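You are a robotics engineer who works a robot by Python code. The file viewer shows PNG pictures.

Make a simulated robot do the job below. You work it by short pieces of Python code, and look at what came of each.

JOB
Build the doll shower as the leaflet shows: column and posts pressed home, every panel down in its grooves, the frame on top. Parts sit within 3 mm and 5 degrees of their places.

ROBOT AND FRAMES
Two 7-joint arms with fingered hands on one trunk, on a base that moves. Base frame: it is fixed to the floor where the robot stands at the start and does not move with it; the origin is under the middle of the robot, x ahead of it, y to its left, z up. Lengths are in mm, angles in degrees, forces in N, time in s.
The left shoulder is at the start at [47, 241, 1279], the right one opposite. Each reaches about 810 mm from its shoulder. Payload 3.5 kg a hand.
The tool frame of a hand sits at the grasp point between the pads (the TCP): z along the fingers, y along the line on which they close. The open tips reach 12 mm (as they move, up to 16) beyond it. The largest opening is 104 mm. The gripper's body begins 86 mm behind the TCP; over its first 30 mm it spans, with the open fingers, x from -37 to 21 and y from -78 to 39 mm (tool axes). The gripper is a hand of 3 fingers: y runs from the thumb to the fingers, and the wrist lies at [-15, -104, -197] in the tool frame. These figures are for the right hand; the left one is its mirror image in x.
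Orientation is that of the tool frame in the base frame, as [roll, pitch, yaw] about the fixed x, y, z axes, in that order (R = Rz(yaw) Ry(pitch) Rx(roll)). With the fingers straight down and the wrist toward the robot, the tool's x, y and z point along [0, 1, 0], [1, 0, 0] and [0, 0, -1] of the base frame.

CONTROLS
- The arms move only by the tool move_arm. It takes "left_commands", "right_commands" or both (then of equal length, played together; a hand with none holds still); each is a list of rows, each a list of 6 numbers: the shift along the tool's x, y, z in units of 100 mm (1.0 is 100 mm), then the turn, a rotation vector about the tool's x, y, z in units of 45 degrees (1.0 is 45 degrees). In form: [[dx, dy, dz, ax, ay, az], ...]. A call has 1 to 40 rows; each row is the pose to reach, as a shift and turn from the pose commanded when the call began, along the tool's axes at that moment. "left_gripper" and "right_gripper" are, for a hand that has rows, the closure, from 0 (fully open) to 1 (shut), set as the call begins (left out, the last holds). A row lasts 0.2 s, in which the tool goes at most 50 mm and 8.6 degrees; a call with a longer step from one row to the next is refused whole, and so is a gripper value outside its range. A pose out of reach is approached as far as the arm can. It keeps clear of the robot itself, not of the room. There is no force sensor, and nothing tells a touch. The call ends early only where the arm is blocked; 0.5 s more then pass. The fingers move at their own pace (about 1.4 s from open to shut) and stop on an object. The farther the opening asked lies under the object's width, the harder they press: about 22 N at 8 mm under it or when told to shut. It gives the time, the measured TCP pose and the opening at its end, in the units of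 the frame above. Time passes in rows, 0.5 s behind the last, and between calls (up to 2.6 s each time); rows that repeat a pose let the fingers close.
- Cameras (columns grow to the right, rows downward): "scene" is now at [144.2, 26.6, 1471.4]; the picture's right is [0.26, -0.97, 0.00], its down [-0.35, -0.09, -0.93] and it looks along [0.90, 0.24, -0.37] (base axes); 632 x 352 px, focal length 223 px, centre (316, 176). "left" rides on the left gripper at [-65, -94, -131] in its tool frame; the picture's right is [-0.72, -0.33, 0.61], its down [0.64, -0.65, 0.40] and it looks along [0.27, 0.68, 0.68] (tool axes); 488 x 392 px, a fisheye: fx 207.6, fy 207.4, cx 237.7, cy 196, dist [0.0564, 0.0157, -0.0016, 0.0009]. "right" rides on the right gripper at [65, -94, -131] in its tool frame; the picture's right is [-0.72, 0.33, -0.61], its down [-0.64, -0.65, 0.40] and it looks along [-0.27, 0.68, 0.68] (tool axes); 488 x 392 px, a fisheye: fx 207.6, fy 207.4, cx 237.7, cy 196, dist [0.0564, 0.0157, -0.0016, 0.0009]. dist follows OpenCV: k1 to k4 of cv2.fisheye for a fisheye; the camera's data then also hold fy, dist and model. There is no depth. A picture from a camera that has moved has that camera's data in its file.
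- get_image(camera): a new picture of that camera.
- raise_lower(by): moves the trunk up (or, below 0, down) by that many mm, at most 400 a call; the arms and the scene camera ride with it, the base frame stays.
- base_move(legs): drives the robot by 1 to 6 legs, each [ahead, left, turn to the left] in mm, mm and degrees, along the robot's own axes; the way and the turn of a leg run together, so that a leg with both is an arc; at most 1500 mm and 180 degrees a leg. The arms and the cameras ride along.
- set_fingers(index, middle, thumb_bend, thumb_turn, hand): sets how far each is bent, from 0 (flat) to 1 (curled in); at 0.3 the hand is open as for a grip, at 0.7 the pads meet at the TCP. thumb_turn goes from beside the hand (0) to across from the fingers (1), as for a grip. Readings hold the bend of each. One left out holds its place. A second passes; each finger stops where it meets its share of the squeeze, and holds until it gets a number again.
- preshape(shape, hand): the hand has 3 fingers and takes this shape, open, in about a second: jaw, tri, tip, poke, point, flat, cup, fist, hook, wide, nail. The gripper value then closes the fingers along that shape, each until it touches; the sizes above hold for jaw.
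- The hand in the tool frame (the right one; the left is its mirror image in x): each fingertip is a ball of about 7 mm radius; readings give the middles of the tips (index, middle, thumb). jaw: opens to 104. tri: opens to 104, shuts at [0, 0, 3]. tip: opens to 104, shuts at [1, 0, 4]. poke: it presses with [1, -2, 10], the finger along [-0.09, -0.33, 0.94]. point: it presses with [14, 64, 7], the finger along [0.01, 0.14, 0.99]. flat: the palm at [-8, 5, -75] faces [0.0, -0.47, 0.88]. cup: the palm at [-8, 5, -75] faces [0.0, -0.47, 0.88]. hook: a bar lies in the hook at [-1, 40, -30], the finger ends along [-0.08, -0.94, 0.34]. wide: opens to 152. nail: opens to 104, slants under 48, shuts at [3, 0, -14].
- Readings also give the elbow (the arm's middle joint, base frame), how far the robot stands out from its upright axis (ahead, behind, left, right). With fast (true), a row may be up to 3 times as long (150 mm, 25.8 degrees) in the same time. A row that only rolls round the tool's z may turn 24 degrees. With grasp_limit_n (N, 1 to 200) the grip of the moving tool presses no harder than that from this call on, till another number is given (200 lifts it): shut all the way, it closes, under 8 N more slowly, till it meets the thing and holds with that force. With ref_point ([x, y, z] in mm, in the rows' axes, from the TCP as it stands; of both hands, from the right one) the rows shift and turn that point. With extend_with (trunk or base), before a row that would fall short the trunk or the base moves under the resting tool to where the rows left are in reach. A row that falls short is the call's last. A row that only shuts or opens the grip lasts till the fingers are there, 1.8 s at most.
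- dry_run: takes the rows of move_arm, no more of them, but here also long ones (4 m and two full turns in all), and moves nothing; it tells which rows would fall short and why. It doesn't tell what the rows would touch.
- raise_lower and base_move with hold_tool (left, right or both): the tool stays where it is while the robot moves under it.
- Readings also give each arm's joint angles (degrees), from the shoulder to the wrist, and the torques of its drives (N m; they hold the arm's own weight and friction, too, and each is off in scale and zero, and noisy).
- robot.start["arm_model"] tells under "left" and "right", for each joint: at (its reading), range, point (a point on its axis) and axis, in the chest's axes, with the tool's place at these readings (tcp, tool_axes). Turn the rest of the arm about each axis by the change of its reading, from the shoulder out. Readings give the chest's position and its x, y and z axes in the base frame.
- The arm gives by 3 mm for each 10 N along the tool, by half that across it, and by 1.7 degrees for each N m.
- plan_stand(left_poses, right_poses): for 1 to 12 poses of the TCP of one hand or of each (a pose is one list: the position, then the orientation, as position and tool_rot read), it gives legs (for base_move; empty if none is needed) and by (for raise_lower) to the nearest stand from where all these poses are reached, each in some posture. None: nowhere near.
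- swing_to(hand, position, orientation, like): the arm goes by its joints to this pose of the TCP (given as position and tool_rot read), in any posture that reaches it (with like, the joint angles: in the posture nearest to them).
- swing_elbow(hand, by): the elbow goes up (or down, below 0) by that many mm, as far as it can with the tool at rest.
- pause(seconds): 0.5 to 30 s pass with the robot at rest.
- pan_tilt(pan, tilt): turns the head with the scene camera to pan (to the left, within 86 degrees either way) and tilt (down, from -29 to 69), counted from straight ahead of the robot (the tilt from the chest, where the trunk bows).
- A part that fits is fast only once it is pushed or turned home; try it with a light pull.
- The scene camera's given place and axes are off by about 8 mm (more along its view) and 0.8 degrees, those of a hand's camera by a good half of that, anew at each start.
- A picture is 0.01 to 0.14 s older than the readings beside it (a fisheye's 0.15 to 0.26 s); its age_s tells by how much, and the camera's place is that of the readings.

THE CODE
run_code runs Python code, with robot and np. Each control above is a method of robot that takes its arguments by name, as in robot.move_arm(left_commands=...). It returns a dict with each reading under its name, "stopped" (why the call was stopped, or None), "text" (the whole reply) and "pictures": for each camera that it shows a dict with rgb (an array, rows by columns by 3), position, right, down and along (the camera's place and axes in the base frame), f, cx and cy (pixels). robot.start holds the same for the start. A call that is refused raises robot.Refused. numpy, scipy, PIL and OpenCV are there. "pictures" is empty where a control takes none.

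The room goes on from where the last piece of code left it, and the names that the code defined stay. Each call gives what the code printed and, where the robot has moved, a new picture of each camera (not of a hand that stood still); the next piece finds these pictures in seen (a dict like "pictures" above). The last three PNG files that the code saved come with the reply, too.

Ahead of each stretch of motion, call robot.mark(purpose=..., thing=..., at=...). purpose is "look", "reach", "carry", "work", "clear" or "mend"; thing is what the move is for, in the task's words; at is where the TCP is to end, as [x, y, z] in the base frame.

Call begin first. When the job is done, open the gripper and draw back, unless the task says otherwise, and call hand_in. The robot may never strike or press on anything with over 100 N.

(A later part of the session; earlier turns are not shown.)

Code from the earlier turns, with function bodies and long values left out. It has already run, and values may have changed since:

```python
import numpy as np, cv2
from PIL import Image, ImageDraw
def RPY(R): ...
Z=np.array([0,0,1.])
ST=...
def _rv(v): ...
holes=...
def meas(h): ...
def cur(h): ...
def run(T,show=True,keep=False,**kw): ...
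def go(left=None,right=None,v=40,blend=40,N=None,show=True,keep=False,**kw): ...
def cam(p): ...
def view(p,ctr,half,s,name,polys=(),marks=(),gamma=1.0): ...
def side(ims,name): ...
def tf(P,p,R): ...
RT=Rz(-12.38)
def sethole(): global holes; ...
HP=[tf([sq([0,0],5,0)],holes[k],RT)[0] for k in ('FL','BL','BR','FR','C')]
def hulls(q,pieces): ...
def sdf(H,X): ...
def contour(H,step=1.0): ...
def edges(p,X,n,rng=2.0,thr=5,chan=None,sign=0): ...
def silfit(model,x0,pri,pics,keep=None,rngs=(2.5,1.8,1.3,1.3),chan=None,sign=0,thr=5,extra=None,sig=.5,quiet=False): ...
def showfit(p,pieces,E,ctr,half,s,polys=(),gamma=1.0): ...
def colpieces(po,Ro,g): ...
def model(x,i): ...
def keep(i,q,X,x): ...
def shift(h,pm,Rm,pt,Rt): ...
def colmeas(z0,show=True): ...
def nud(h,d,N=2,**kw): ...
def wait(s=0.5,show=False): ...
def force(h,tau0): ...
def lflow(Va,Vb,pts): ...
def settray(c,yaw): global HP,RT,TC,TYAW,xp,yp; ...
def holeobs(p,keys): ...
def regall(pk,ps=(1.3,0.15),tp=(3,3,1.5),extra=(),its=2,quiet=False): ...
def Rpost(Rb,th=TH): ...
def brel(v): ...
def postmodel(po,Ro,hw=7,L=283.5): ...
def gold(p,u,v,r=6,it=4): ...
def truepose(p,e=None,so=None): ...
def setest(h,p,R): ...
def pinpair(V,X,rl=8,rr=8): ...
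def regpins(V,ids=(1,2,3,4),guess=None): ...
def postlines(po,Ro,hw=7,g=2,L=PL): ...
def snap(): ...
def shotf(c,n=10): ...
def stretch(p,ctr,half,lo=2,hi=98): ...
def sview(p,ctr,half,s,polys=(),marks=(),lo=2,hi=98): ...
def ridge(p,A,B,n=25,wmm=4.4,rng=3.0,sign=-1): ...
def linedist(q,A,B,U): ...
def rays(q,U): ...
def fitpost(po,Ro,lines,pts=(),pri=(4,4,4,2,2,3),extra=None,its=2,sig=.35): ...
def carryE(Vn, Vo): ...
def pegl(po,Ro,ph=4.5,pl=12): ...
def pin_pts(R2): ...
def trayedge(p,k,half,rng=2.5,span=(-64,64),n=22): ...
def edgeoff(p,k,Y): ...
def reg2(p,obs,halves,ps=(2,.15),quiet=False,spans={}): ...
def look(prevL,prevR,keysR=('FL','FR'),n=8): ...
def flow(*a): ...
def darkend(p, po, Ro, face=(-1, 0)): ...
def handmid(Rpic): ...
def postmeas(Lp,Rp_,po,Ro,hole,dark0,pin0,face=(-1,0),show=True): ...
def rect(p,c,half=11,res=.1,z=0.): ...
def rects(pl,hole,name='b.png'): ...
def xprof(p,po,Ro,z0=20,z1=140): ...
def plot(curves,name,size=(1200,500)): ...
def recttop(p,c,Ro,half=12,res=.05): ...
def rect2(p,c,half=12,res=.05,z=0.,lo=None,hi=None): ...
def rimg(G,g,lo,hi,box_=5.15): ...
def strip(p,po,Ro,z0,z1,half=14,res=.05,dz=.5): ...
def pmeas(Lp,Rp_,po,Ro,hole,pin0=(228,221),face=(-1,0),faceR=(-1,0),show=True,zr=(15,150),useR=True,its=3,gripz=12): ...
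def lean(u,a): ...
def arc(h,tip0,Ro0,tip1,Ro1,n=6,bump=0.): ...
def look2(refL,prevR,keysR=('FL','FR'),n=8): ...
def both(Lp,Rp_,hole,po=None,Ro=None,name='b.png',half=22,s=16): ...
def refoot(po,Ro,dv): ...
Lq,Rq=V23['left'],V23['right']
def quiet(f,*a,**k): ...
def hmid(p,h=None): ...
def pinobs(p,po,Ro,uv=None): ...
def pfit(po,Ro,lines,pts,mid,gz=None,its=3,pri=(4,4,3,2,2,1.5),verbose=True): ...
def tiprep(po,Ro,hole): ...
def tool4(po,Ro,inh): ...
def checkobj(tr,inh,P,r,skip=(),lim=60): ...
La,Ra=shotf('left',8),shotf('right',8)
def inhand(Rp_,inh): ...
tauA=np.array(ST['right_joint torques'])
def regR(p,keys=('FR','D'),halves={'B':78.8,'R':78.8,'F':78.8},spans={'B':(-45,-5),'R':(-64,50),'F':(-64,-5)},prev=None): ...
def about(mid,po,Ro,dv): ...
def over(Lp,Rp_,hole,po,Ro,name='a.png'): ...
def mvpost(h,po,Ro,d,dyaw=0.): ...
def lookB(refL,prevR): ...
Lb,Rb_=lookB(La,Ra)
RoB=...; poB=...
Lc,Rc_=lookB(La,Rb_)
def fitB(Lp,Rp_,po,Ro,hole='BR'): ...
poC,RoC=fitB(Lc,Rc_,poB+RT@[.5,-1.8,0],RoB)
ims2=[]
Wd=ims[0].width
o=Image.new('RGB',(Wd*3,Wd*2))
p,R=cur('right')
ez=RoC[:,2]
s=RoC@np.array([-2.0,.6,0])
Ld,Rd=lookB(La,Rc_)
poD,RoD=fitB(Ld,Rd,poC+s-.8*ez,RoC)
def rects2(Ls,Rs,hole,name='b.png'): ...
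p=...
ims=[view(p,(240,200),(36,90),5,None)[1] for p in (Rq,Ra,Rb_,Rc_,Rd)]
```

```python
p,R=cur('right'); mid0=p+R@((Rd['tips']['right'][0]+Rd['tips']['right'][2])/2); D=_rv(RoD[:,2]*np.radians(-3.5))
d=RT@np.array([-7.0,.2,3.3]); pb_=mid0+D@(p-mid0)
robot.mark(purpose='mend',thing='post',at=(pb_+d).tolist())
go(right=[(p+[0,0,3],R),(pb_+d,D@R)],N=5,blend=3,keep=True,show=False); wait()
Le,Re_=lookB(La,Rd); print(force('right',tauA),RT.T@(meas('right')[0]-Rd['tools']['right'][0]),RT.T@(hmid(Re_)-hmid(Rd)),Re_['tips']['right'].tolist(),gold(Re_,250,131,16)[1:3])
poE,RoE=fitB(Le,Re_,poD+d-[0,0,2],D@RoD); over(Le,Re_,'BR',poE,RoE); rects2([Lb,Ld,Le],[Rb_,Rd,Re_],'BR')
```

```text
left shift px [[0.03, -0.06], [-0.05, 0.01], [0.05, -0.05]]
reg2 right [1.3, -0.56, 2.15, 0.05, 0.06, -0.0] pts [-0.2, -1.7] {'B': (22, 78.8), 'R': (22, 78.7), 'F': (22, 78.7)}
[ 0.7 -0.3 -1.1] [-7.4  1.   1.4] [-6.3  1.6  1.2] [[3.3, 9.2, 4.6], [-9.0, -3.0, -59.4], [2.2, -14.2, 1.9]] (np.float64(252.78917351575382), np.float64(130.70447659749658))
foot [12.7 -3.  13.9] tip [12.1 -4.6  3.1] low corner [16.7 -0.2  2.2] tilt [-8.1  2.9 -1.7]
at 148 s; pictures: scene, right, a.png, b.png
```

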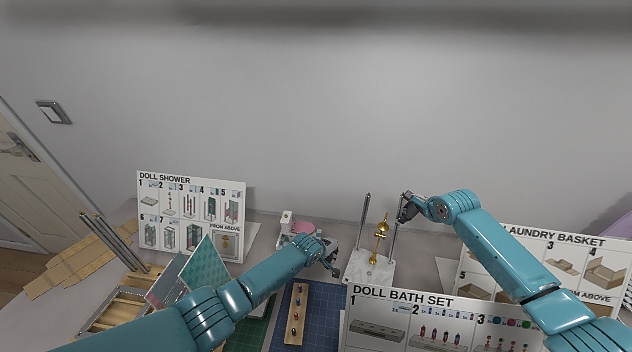

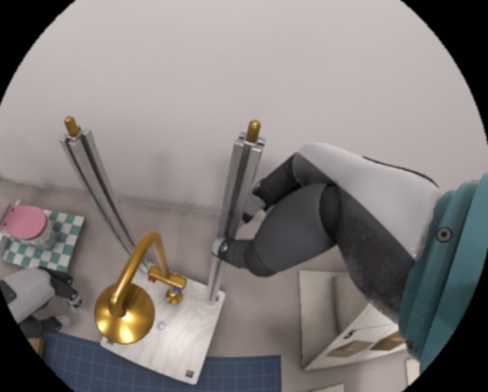

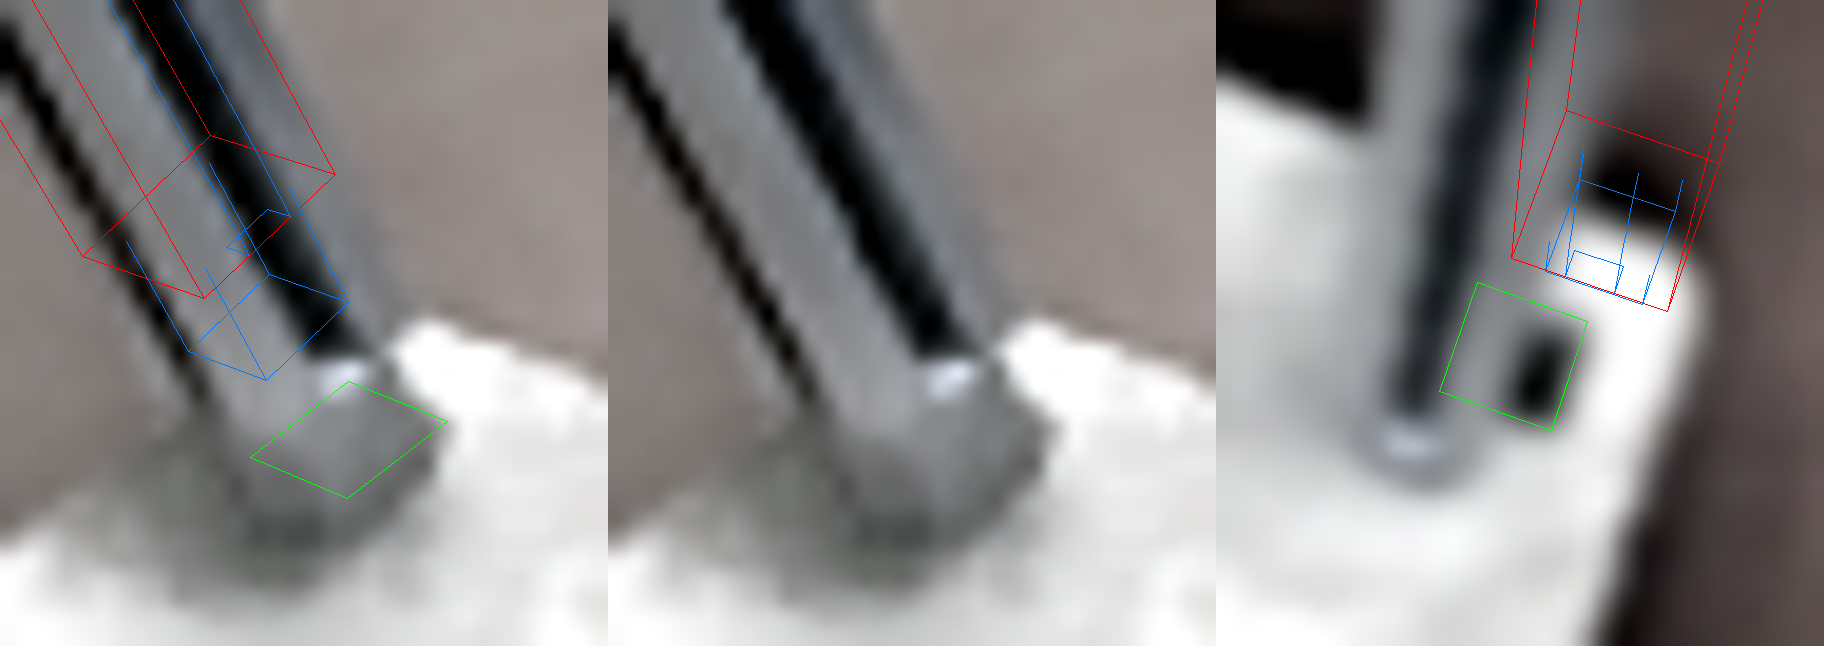

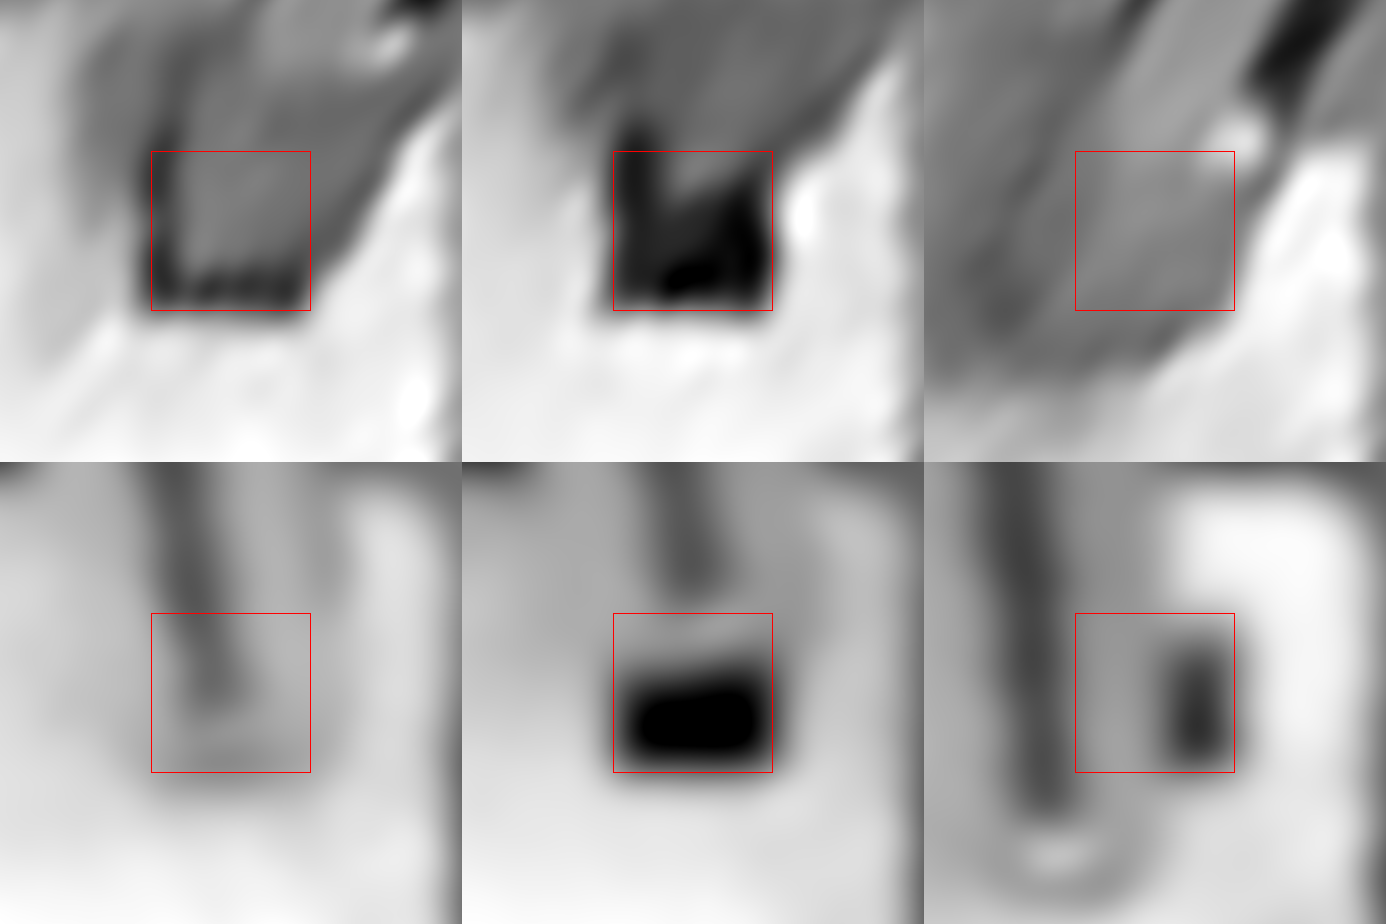

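```python
ims=[];ims2=[]
for i in range(3):
    Lp,Rp_=shotf('left',4),shotf('right',4); Lp['E']=Le['E']; Rp_['E']=Re_['E']
    print(ST['clock'],np.round(gold(Rp_,250,131,16)[1:3],2),ST['right_fingertips'],ST['right_gripper_width'])
    ims.append(sview(Lp,holes['BR']+[0,0,8],(16,17),14,[[],HP],lo=2)[1]); ims2.append(sview(Rp_,holes['BR']+[0,0,8],(16,17),14,[[],HP],lo=2)[1])
    if i<2: wait(.5)
side(ims,'a.png'); side(ims2,'b.png')
```

```text
148.4 [252.8 130.7] [[3.3, 9.2, 4.6], [-9.0, -3.0, -59.4], [2.2, -14.2, 1.9]] 10.5
148.9 [253.4 131. ] [[3.3, 9.2, 4.6], [-9.0, -3.0, -59.4], [2.2, -14.2, 1.9]] 10.5
149.4 [253.4 130.9] [[3.3, 9.2, 4.6], [-9.0, -3.0, -59.4], [2.2, -14.2, 1.9]] 10.5
at 149 s; pictures: scene, a.png, b.png
```

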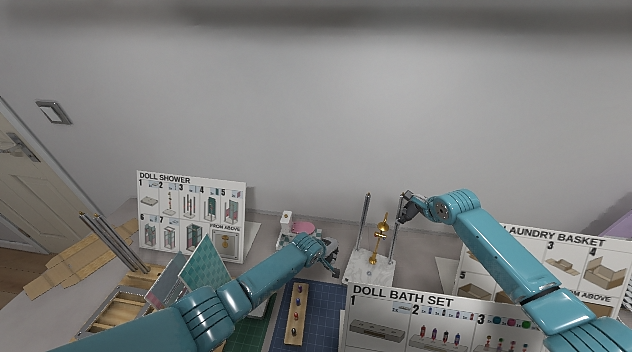

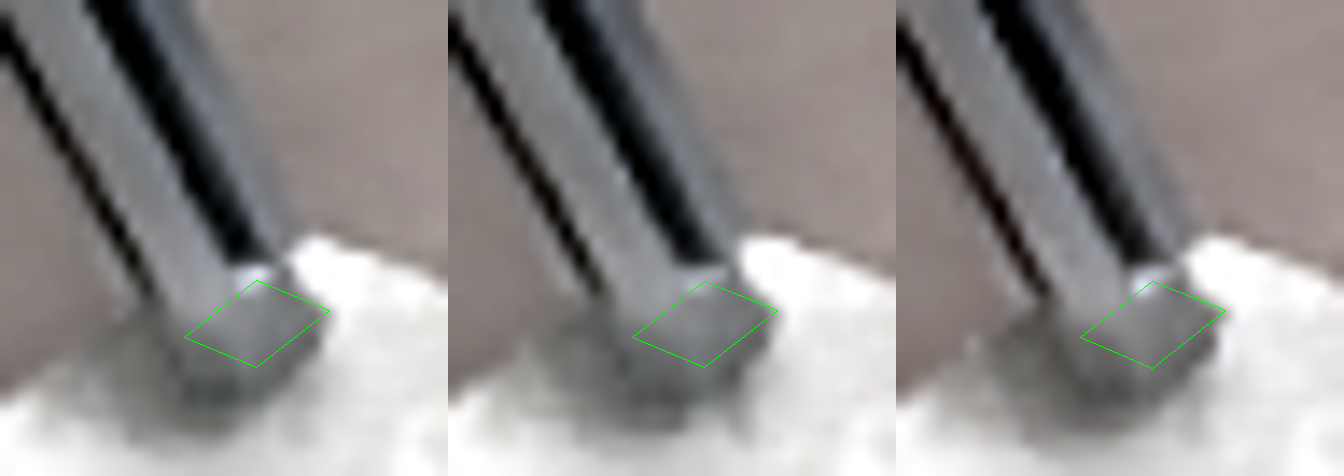

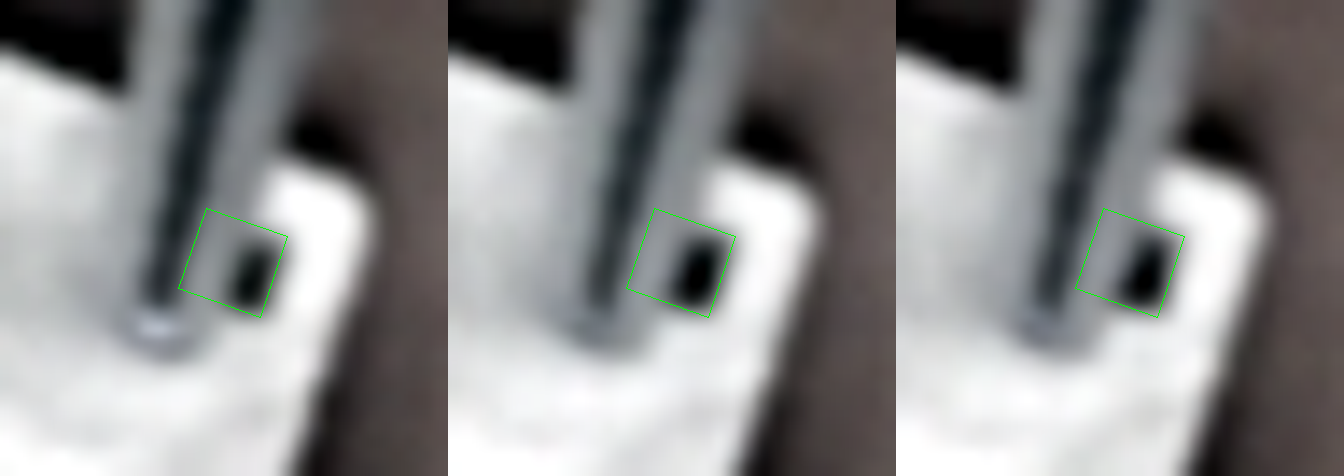

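```python
Le,Re_=lookB(La,Re_)
mid=hmid(Re_); f0=holes['BR']+RT@[-5,8.5,13.5]; ez=(mid-f0)/np.linalg.norm(mid-f0); R0_=_rv(np.cross(Z,ez)/np.linalg.norm(np.cross(Z,ez))*np.arccos(ez[2]))@RT
poE,RoE=fitB(Le,Re_,f0,R0_); over(Le,Re_,'BR',poE,RoE)
ims=[view(p,(245,160),(30,45),9,None,[postlines(po,Ro)])[1] for p,po,Ro in ((Rb_,poB,RoB),(Rd,poD,RoD),(Re_,poE,RoE))]; side(ims,'b.png')
```

```text
left shift px [[0.04, -0.08], [0.01, -0.03], [0.07, -0.07]]
reg2 right [1.53, -0.48, 2.2, 0.05, 0.06, -0.0] pts [-0.2, -1.4] {'B': (22, 78.8), 'R': (22, 78.7), 'F': (22, 78.7)}
foot [-7.   8.1 13.3] tip [-8.5  7.   2.4] low corner [-4.  11.4  1.4] tilt [-5.7  7.5 -1.5]
at 149 s; pictures: a.png, b.png
```

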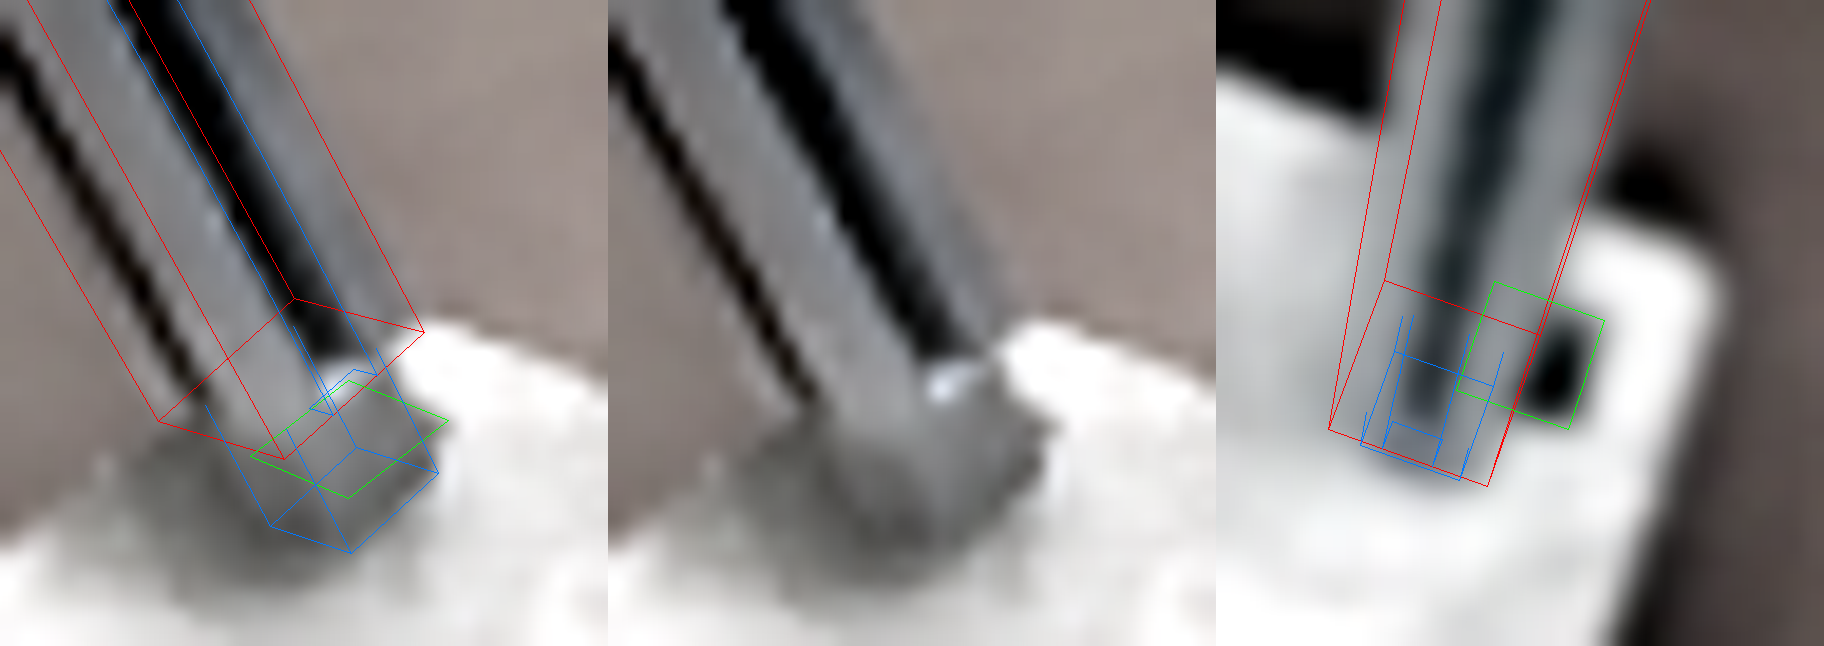

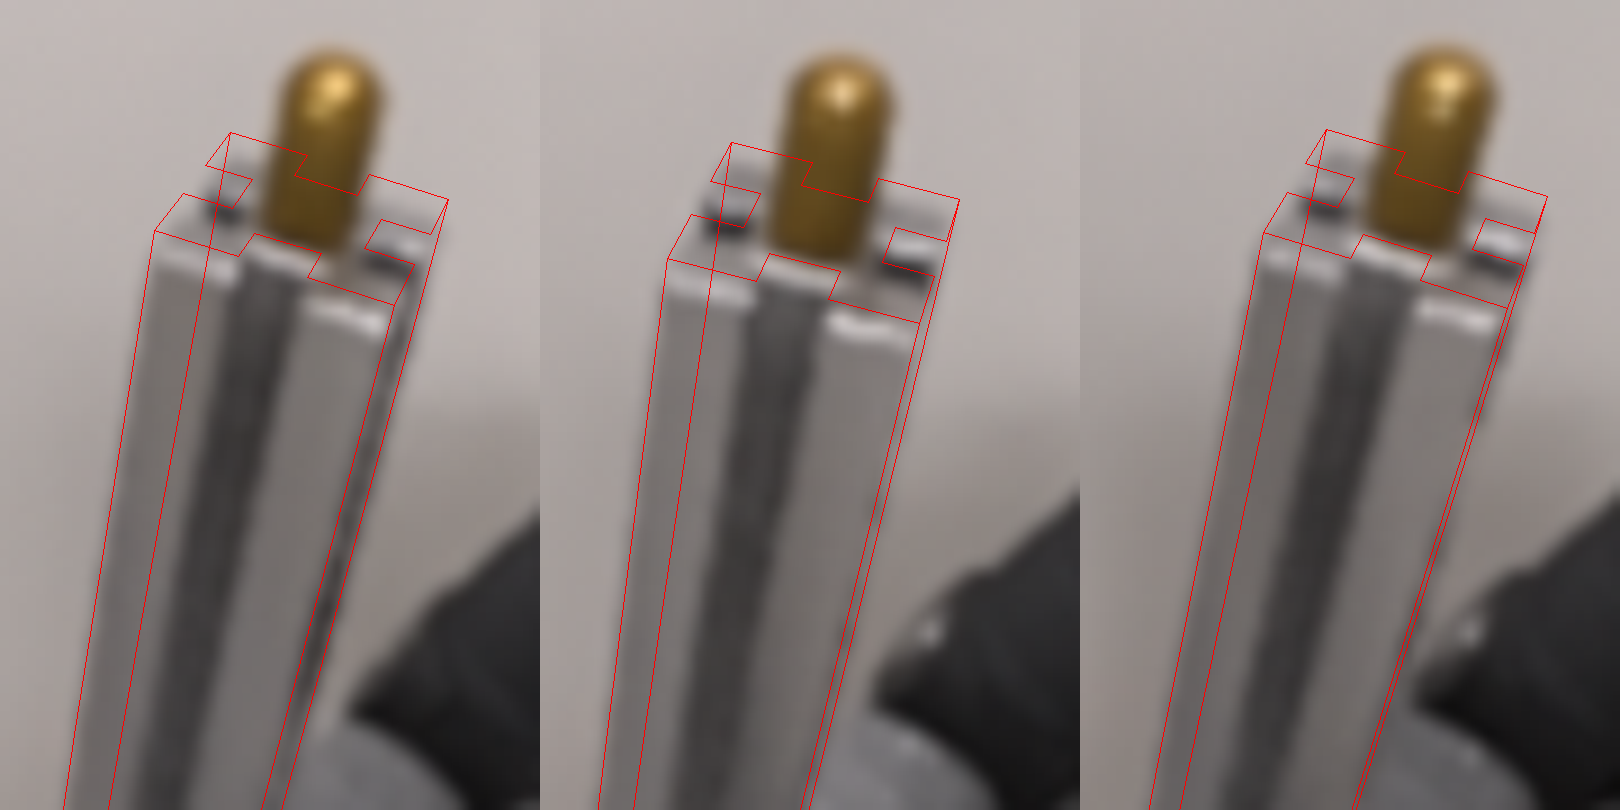

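```python
p,R=cur('right'); d=RT@np.array([7.6,-7.9,0.])
robot.mark(purpose='carry',thing='post',at=(p+d).tolist())
go(right=[(p+d,R)],N=6,keep=True,show=False); wait(.7)
Lf,Rf=lookB(La,Re_); print(force('right',tauA),RT.T@(meas('right')[0]-Re_['tools']['right'][0]),RT.T@(hmid(Rf)-hmid(Re_)),Rf['tips']['right'].tolist(),gold(Rf,250,131,16)[1:3])
rects2([Lb,Lc,Lf],[Rb_,Rc_,Rf],'BR'); poF,RoF=fitB(Lf,Rf,poE+d,RoE); over(Lf,Rf,'BR',poF,RoF);
```

```text
left shift px [[-0.04, -0.02], [-0.02, -0.02], [0.05, -0.04]]
reg2 right [2.15, -0.42, 2.04, 0.04, 0.07, 0.0] pts [-0.2, -1.6] {'B': (22, 78.8), 'R': (22, 78.7), 'F': (22, 78.8)}
[ 0.2 -0.1 -0.8] [ 7.9 -8.5  0. ] [ 7.9 -9.1  0.2] [[3.3, 9.2, 4.6], [-9.0, -3.0, -59.4], [2.2, -14.2, 1.9]] (np.float64(253.31268524572624), np.float64(130.90691831742407))
foot [ 0.7 -0.5 13.7] tip [-0.8 -1.6  2.9] low corner [3.8 2.7 1.8] tilt [-5.8  7.5 -2.2]
at 152 s; pictures: scene, right, b.png, a.png
```

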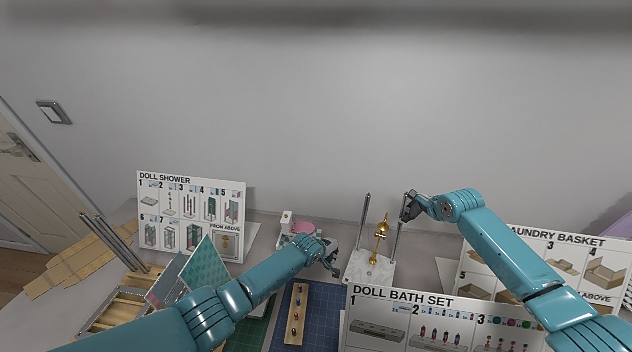

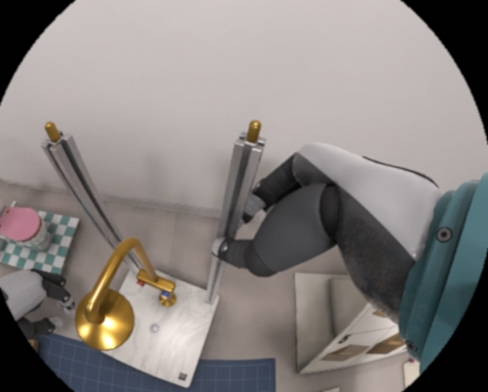

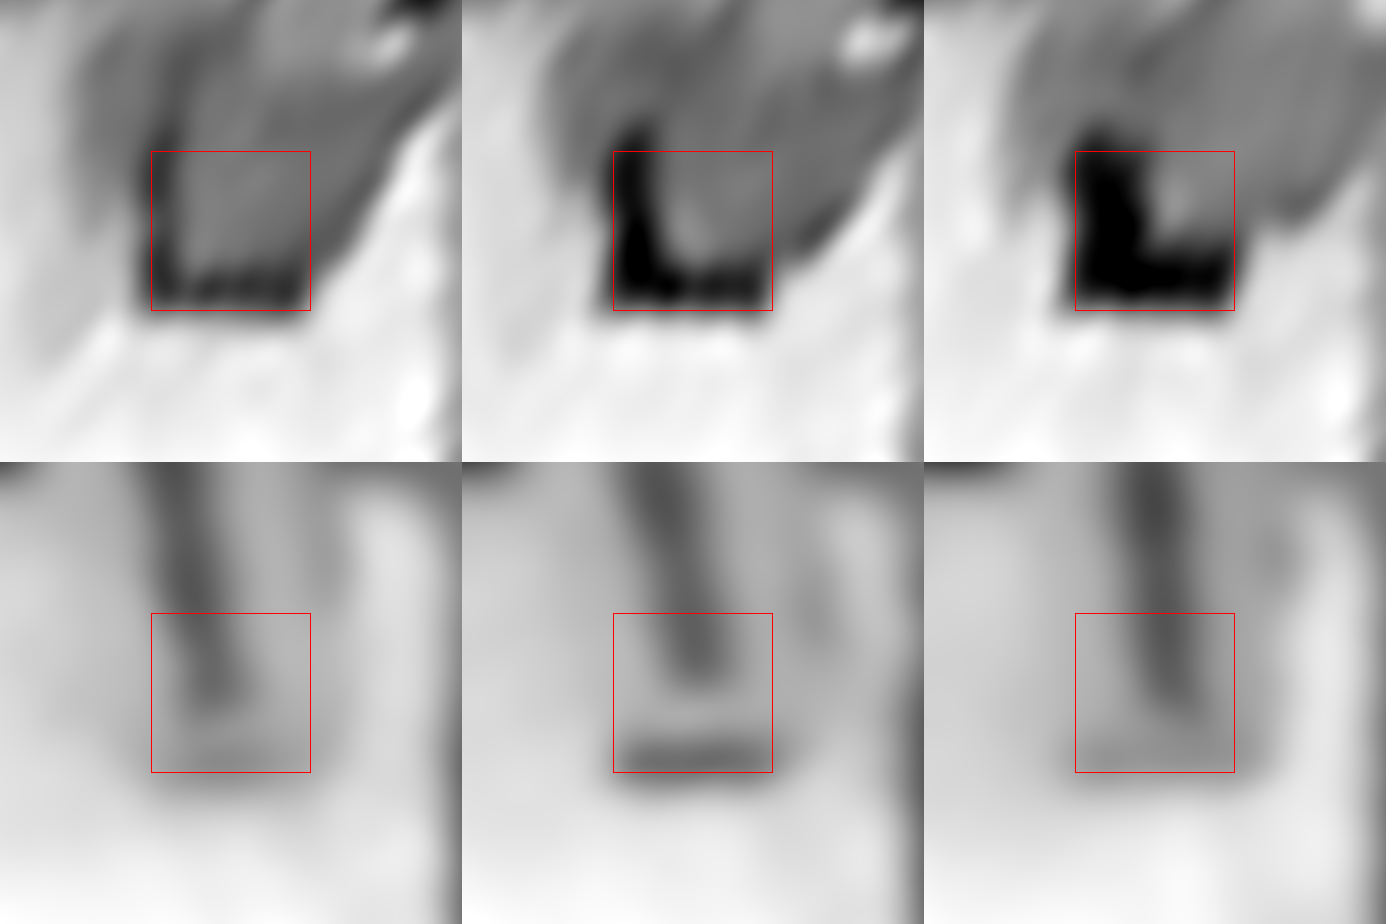

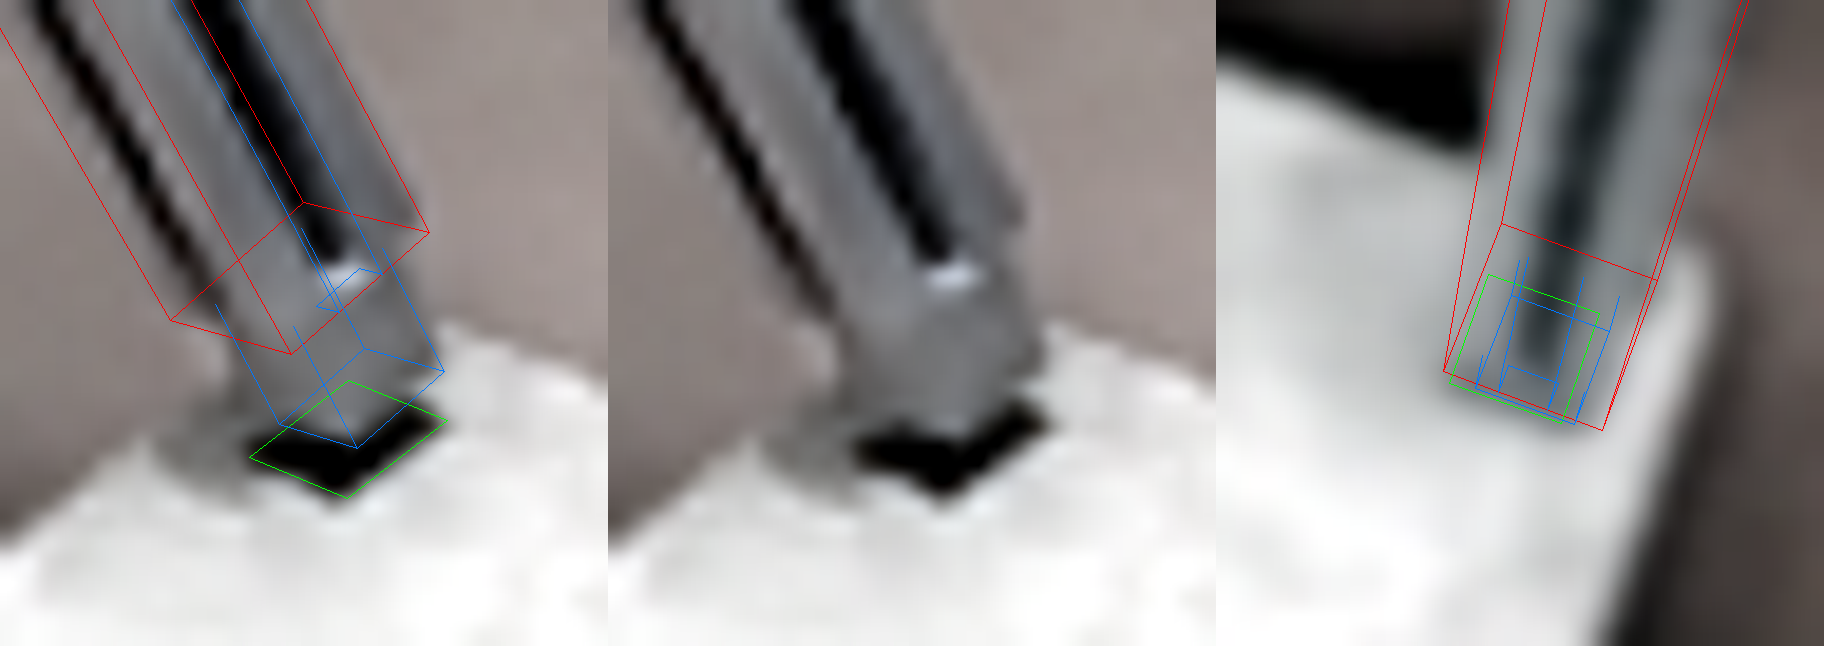

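```python
p,R=cur('right')
ds=[[0,.2,-1.0],[0,.4,-2.0],[.1,.8,-2.7],[.4,1.5,-3.1],[.7,2.2,-3.6],[.9,2.6,-4.4],[.9,2.6,-5.4]]
robot.mark(purpose='work',thing='post',at=(p+RT@ds[-1]).tolist())
run({'right':[(p+RT@np.array(x),R) for x in ds]},keep=True,show=False); wait()
Lg,Rg_=lookB(La,Rf); print(force('right',tauA),RT.T@(meas('right')[0]-Rf['tools']['right'][0]),RT.T@(hmid(Rg_)-hmid(Rf)),Rg_['tips']['right'].tolist(),gold(Rg_,250,131,16)[1:3])
rects2([Lb,Lf,Lg],[Rb_,Rf,Rg_],'BR'); poG,RoG=fitB(Lg,Rg_,poF+RT@[.5,1.5,-4],RoF); over(Lg,Rg_,'BR',poG,RoG);
```

```text
left shift px [[-0.11, -0.12], [-0.17, -0.07], [-0.07, -0.08]]
reg2 right [2.56, -0.46, 1.8, 0.04, 0.07, 0.0] pts [-0.1, -1.8] {'B': (22, 78.8), 'R': (22, 78.7), 'F': (22, 78.7)}
[-0.7 -0.5 -3.3] [ 1.3  3.5 -3.5] [ 1.7  3.8 -3.2] [[3.3, 9.2, 4.6], [-9.0, -3.0, -59.4], [3.5, -13.4, 2.4]] (np.float64(250.41286280653648), np.float64(128.3610577685973))
foot [ 0.1  0.  10.8] tip [-1.5 -1.2 -0. ] low corner [ 3.1  3.1 -1.2] tilt [-6.7  8.  -2.6]
at 154 s; pictures: scene, right, b.png, a.png
```

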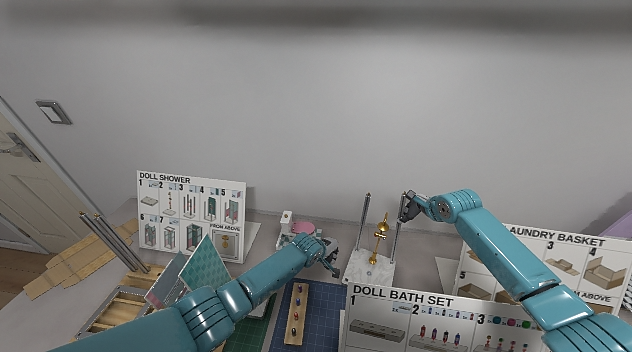

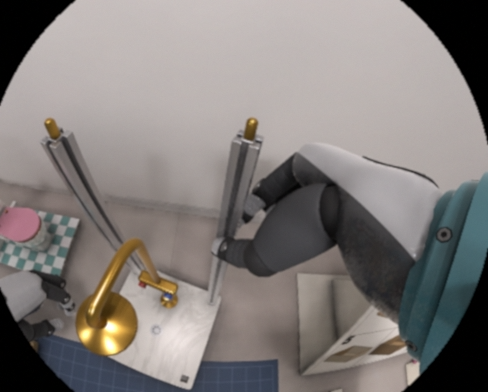

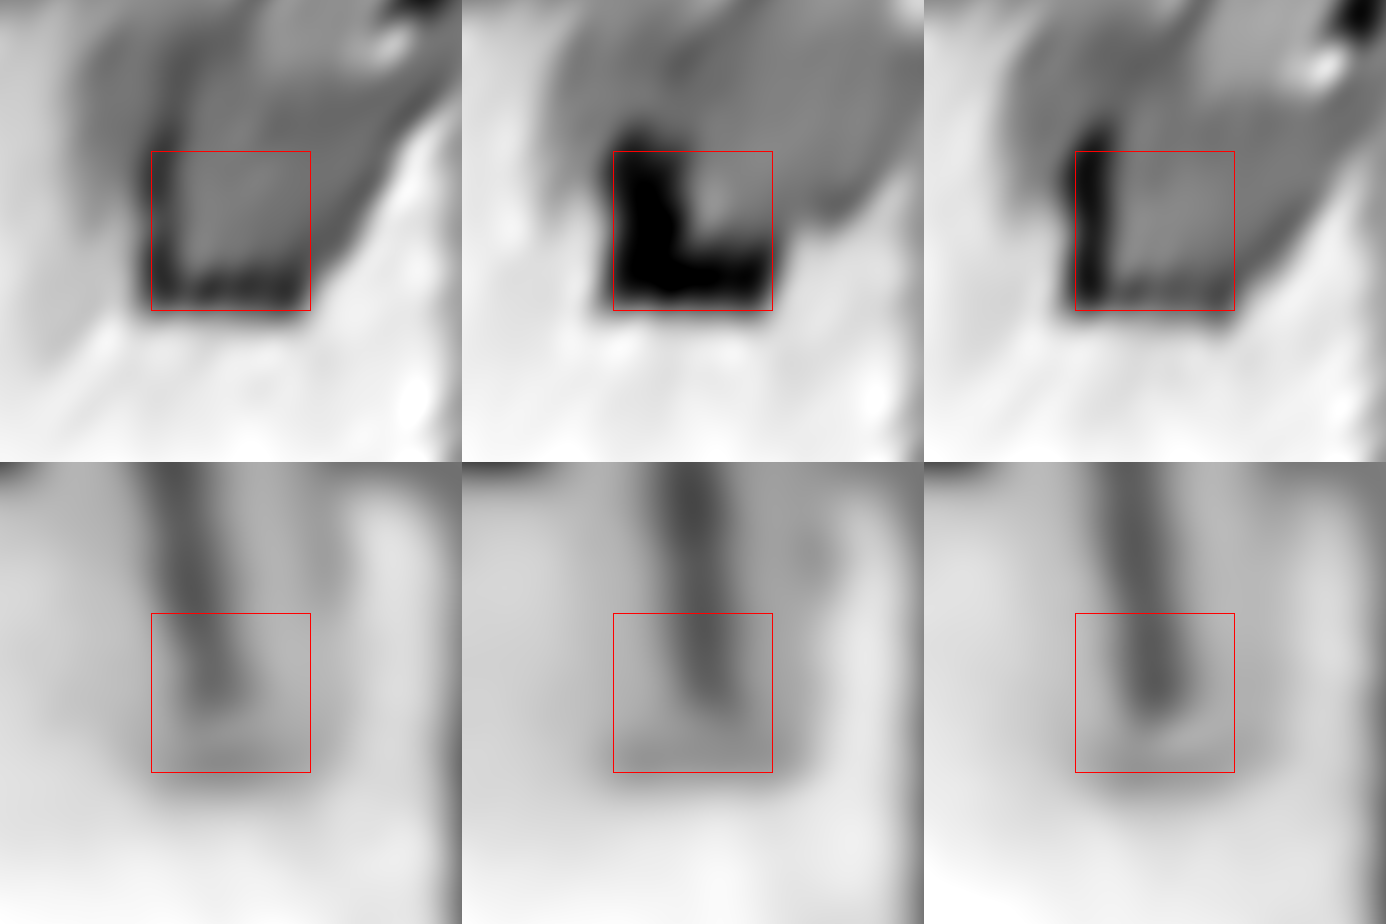

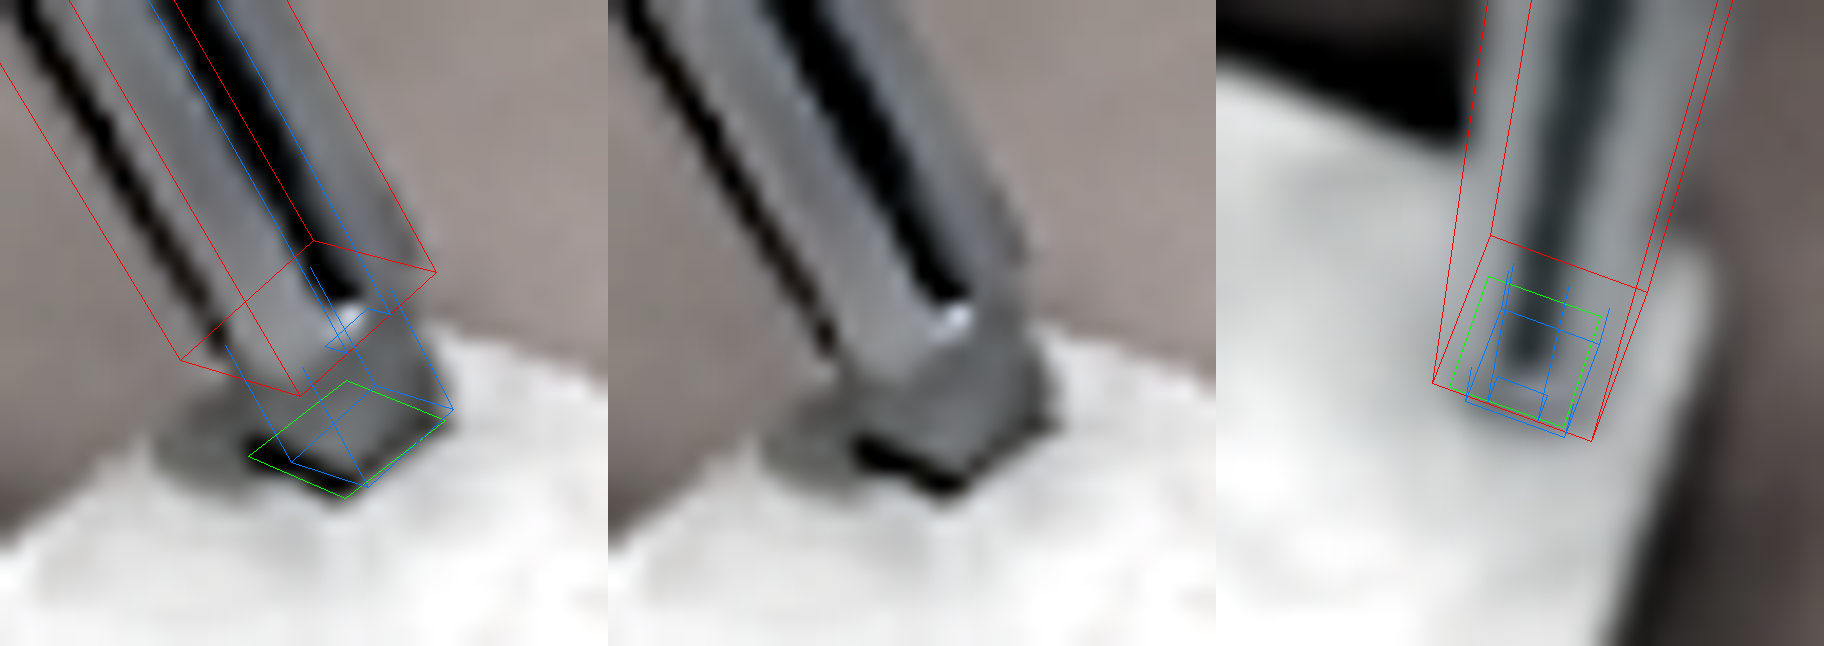

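```python
p,R=cur('right')
ds=[[1.,1.5,.5],[2.,3.,1.2],[2.5,3.6,1.8],[2.8,4.,2.2]]
run({'right':[(p+RoG@np.array(x),R) for x in ds]},keep=True,show=False); wait()
Lh,Rh_=lookB(La,Rg_); print(force('right',tauA),RT.T@(meas('right')[0]-Rg_['tools']['right'][0]),RT.T@(hmid(Rh_)-hmid(Rg_)),Rh_['tips']['right'].tolist(),gold(Rh_,250,131,16)[1:3])
rects2([Lb,Lg,Lh],[Rb_,Rg_,Rh_],'BR'); poH,RoH=fitB(Lh,Rh_,poG+RT@[1,1,0],RoG); over(Lh,Rh_,'BR',poH,RoH);
```

```text
left shift px [[0.0, -0.02], [-0.1, 0.07], [0.0, 0.02]]
reg2 right [1.41, -0.79, 1.94, 0.06, 0.05, 0.0] pts [-0.2, -1.5] {'B': (22, 78.8), 'R': (22, 78.7), 'F': (21, 78.8)}
[-0.3  0.  -1. ] [3.8 2.4 0.1] [ 3.8  3.6 -0.1] [[3.3, 9.2, 4.6], [-9.0, -3.0, -59.4], [3.5, -13.4, 2.4]] (np.float64(247.30490659871225), np.float64(126.96762934171296))
Traceback (most recent call last):
  File "code140", line 5, in <module>
    rects2([Lb,Lg,Lh],[Rb_,Rg_,Rh_],'BR'); poH,RoH=fitB(Lh,Rh_,poG+RT@[1,1,0],RoG); over(Lh,Rh_,'BR',poH,RoH);
                                                   ~~~~^^^^^^^^^^^^^^^^^^^^^^^^^^^
  File "code132", line 2, in fitB
    po,Ro=pfit(po,Ro,[(Lp,(-1,0),8,120,12),(Lp,(0,1),8,120,12),(Rp_,(-1,0),15,90,8),(Rp_,(-1,0),225,275,6)],[pinobs(Rp_,po,Ro,(250,131))],hmid(Rp_),gz=88.5,verbose=False); tiprep(po,Ro,hole); return po,Ro
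          ~~~~^^^^^^^^^^^^^^^^^^^^^^^^^^^^^^^^^^^^^^^^^^^^^^^^^^^^^^^^^^^^^^^^^^^^^^^^^^^^^^^^^^^^^^^^^^^^^^^^^^^^^^^^^^^^^^^^^^^^^^^^^^^^^^^^^^^^^^^^^^^^^^^^^^^^^^^^^^^^
  File "code126", line 13, in pfit
    (po,Ro),txt=quiet(fitpost,po,Ro,[(p,7*np.array([f[0],f[1],0.])+[0,0,a],7*np.array([f[0],f[1],0.])+[0,0,b],n) for p,f,a,b,n in lines],pts,pri=pri,extra=ex,its=1)
                ~~~~~^^^^^^^^^^^^^^^^^^^^^^^^^^^^^^^^^^^^^^^^^^^^^^^^^^^^^^^^^^^^^^^^^^^^^^^^^^^^^^^^^^^^^^^^^^^^^^^^^^^^^^^^^^^^^^^^^^^^^^^^^^^^^^^^^^^^^^^^^^^^^^^
  File "code126", line 3, in quiet
    with contextlib.redirect_stdout(io.StringIO()) as buf: r=f(*a,**k)
                                                             ~^^^^^^^^
ValueError: matmul: Input operand 1 has a mismatch in its core dimension 0, with gufunc signature (n?,k),(k,m?)->(n?,m?) (size 3 is different from 0)
at 155 s; pictures: scene, right, b.png
```

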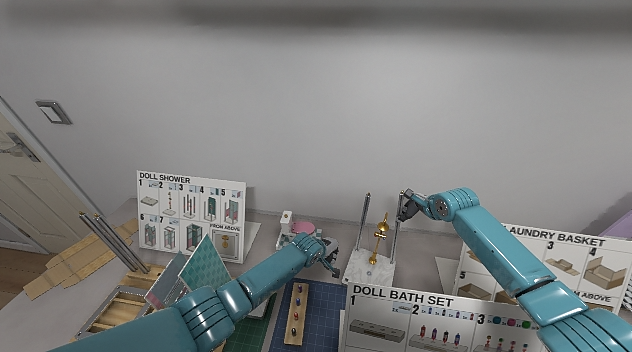

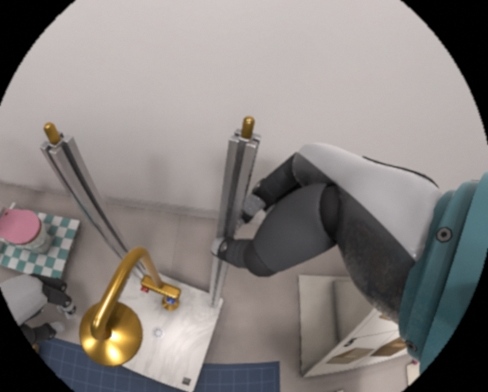

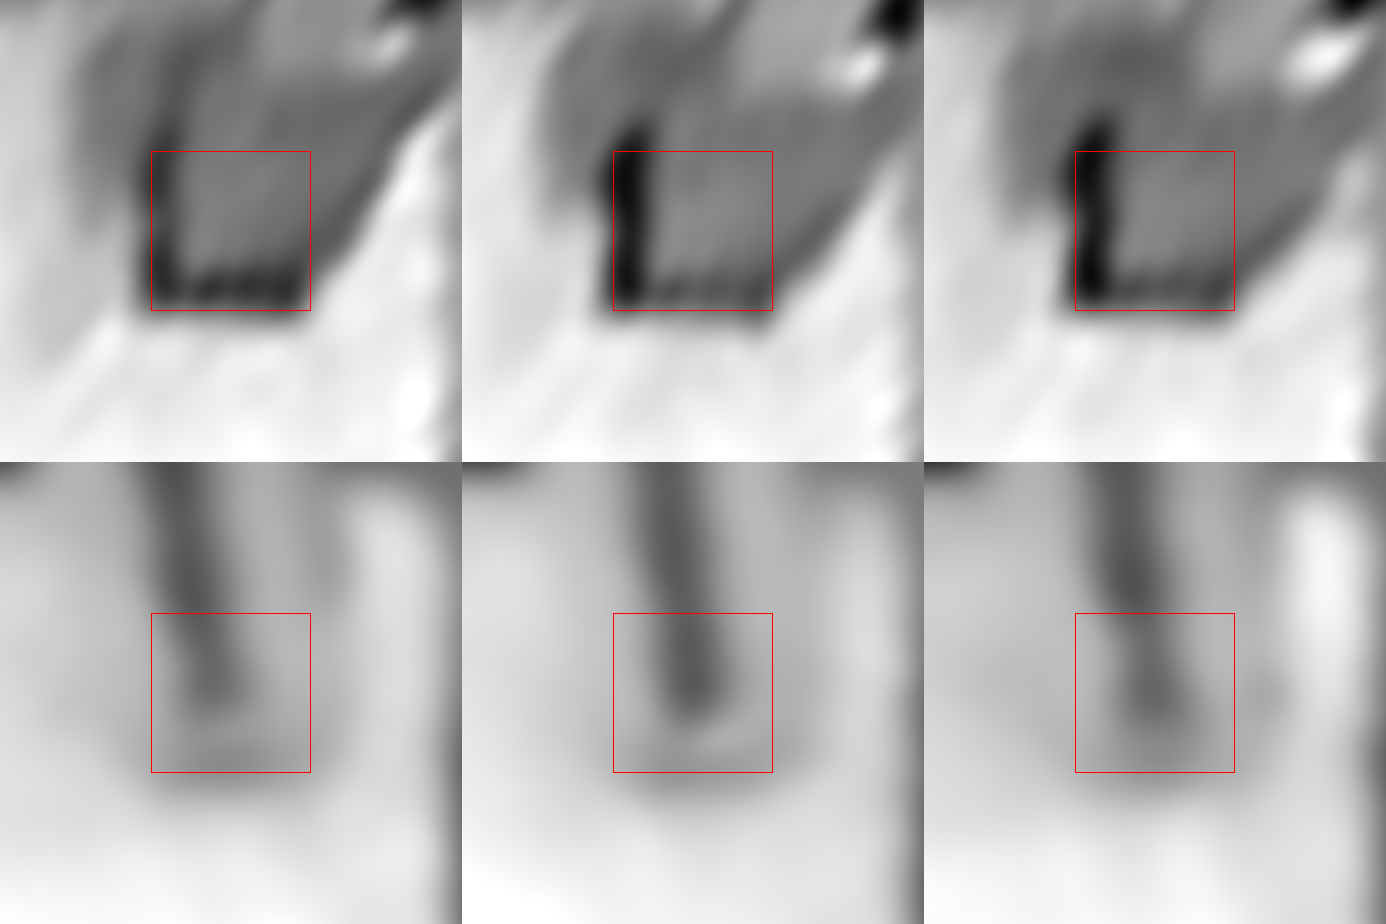

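```python
p,R=cur('right')
run({'right':[(p+RoG@np.array(x),R) for x in ([.3,.5,.35],[.5,1.,.7])]},keep=True,show=False); wait()
Li,Ri=lookB(La,Rh_); print(force('right',tauA),RT.T@(meas('right')[0]-Rh_['tools']['right'][0]),RT.T@(hmid(Ri)-hmid(Rh_)),Ri['tips']['right'].tolist(),gold(Ri,250,131,16)[1:3])
rects2([Lb,Lh,Li],[Rb_,Rh_,Ri],'BR')
```

```text
left shift px [[-0.01, -0.05], [-0.04, 0.0], [0.01, -0.02]]
reg2 right [2.48, -0.8, 2.29, 0.06, 0.08, 0.01] pts [-0.3, -1.2] {'B': (22, 78.8), 'R': (22, 78.7), 'F': (19, 78.7)}
[ 1.4  0.6 -1.3] [ 0.1  2.4 -1.8] [ 0.6  1.3 -1.8] [[3.3, 9.2, 4.6], [-9.0, -3.0, -59.4], [3.5, -13.4, 2.4]] (np.float64(247.21924743844846), np.float64(126.6297243978324))
at 156 s; pictures: scene, b.png
```

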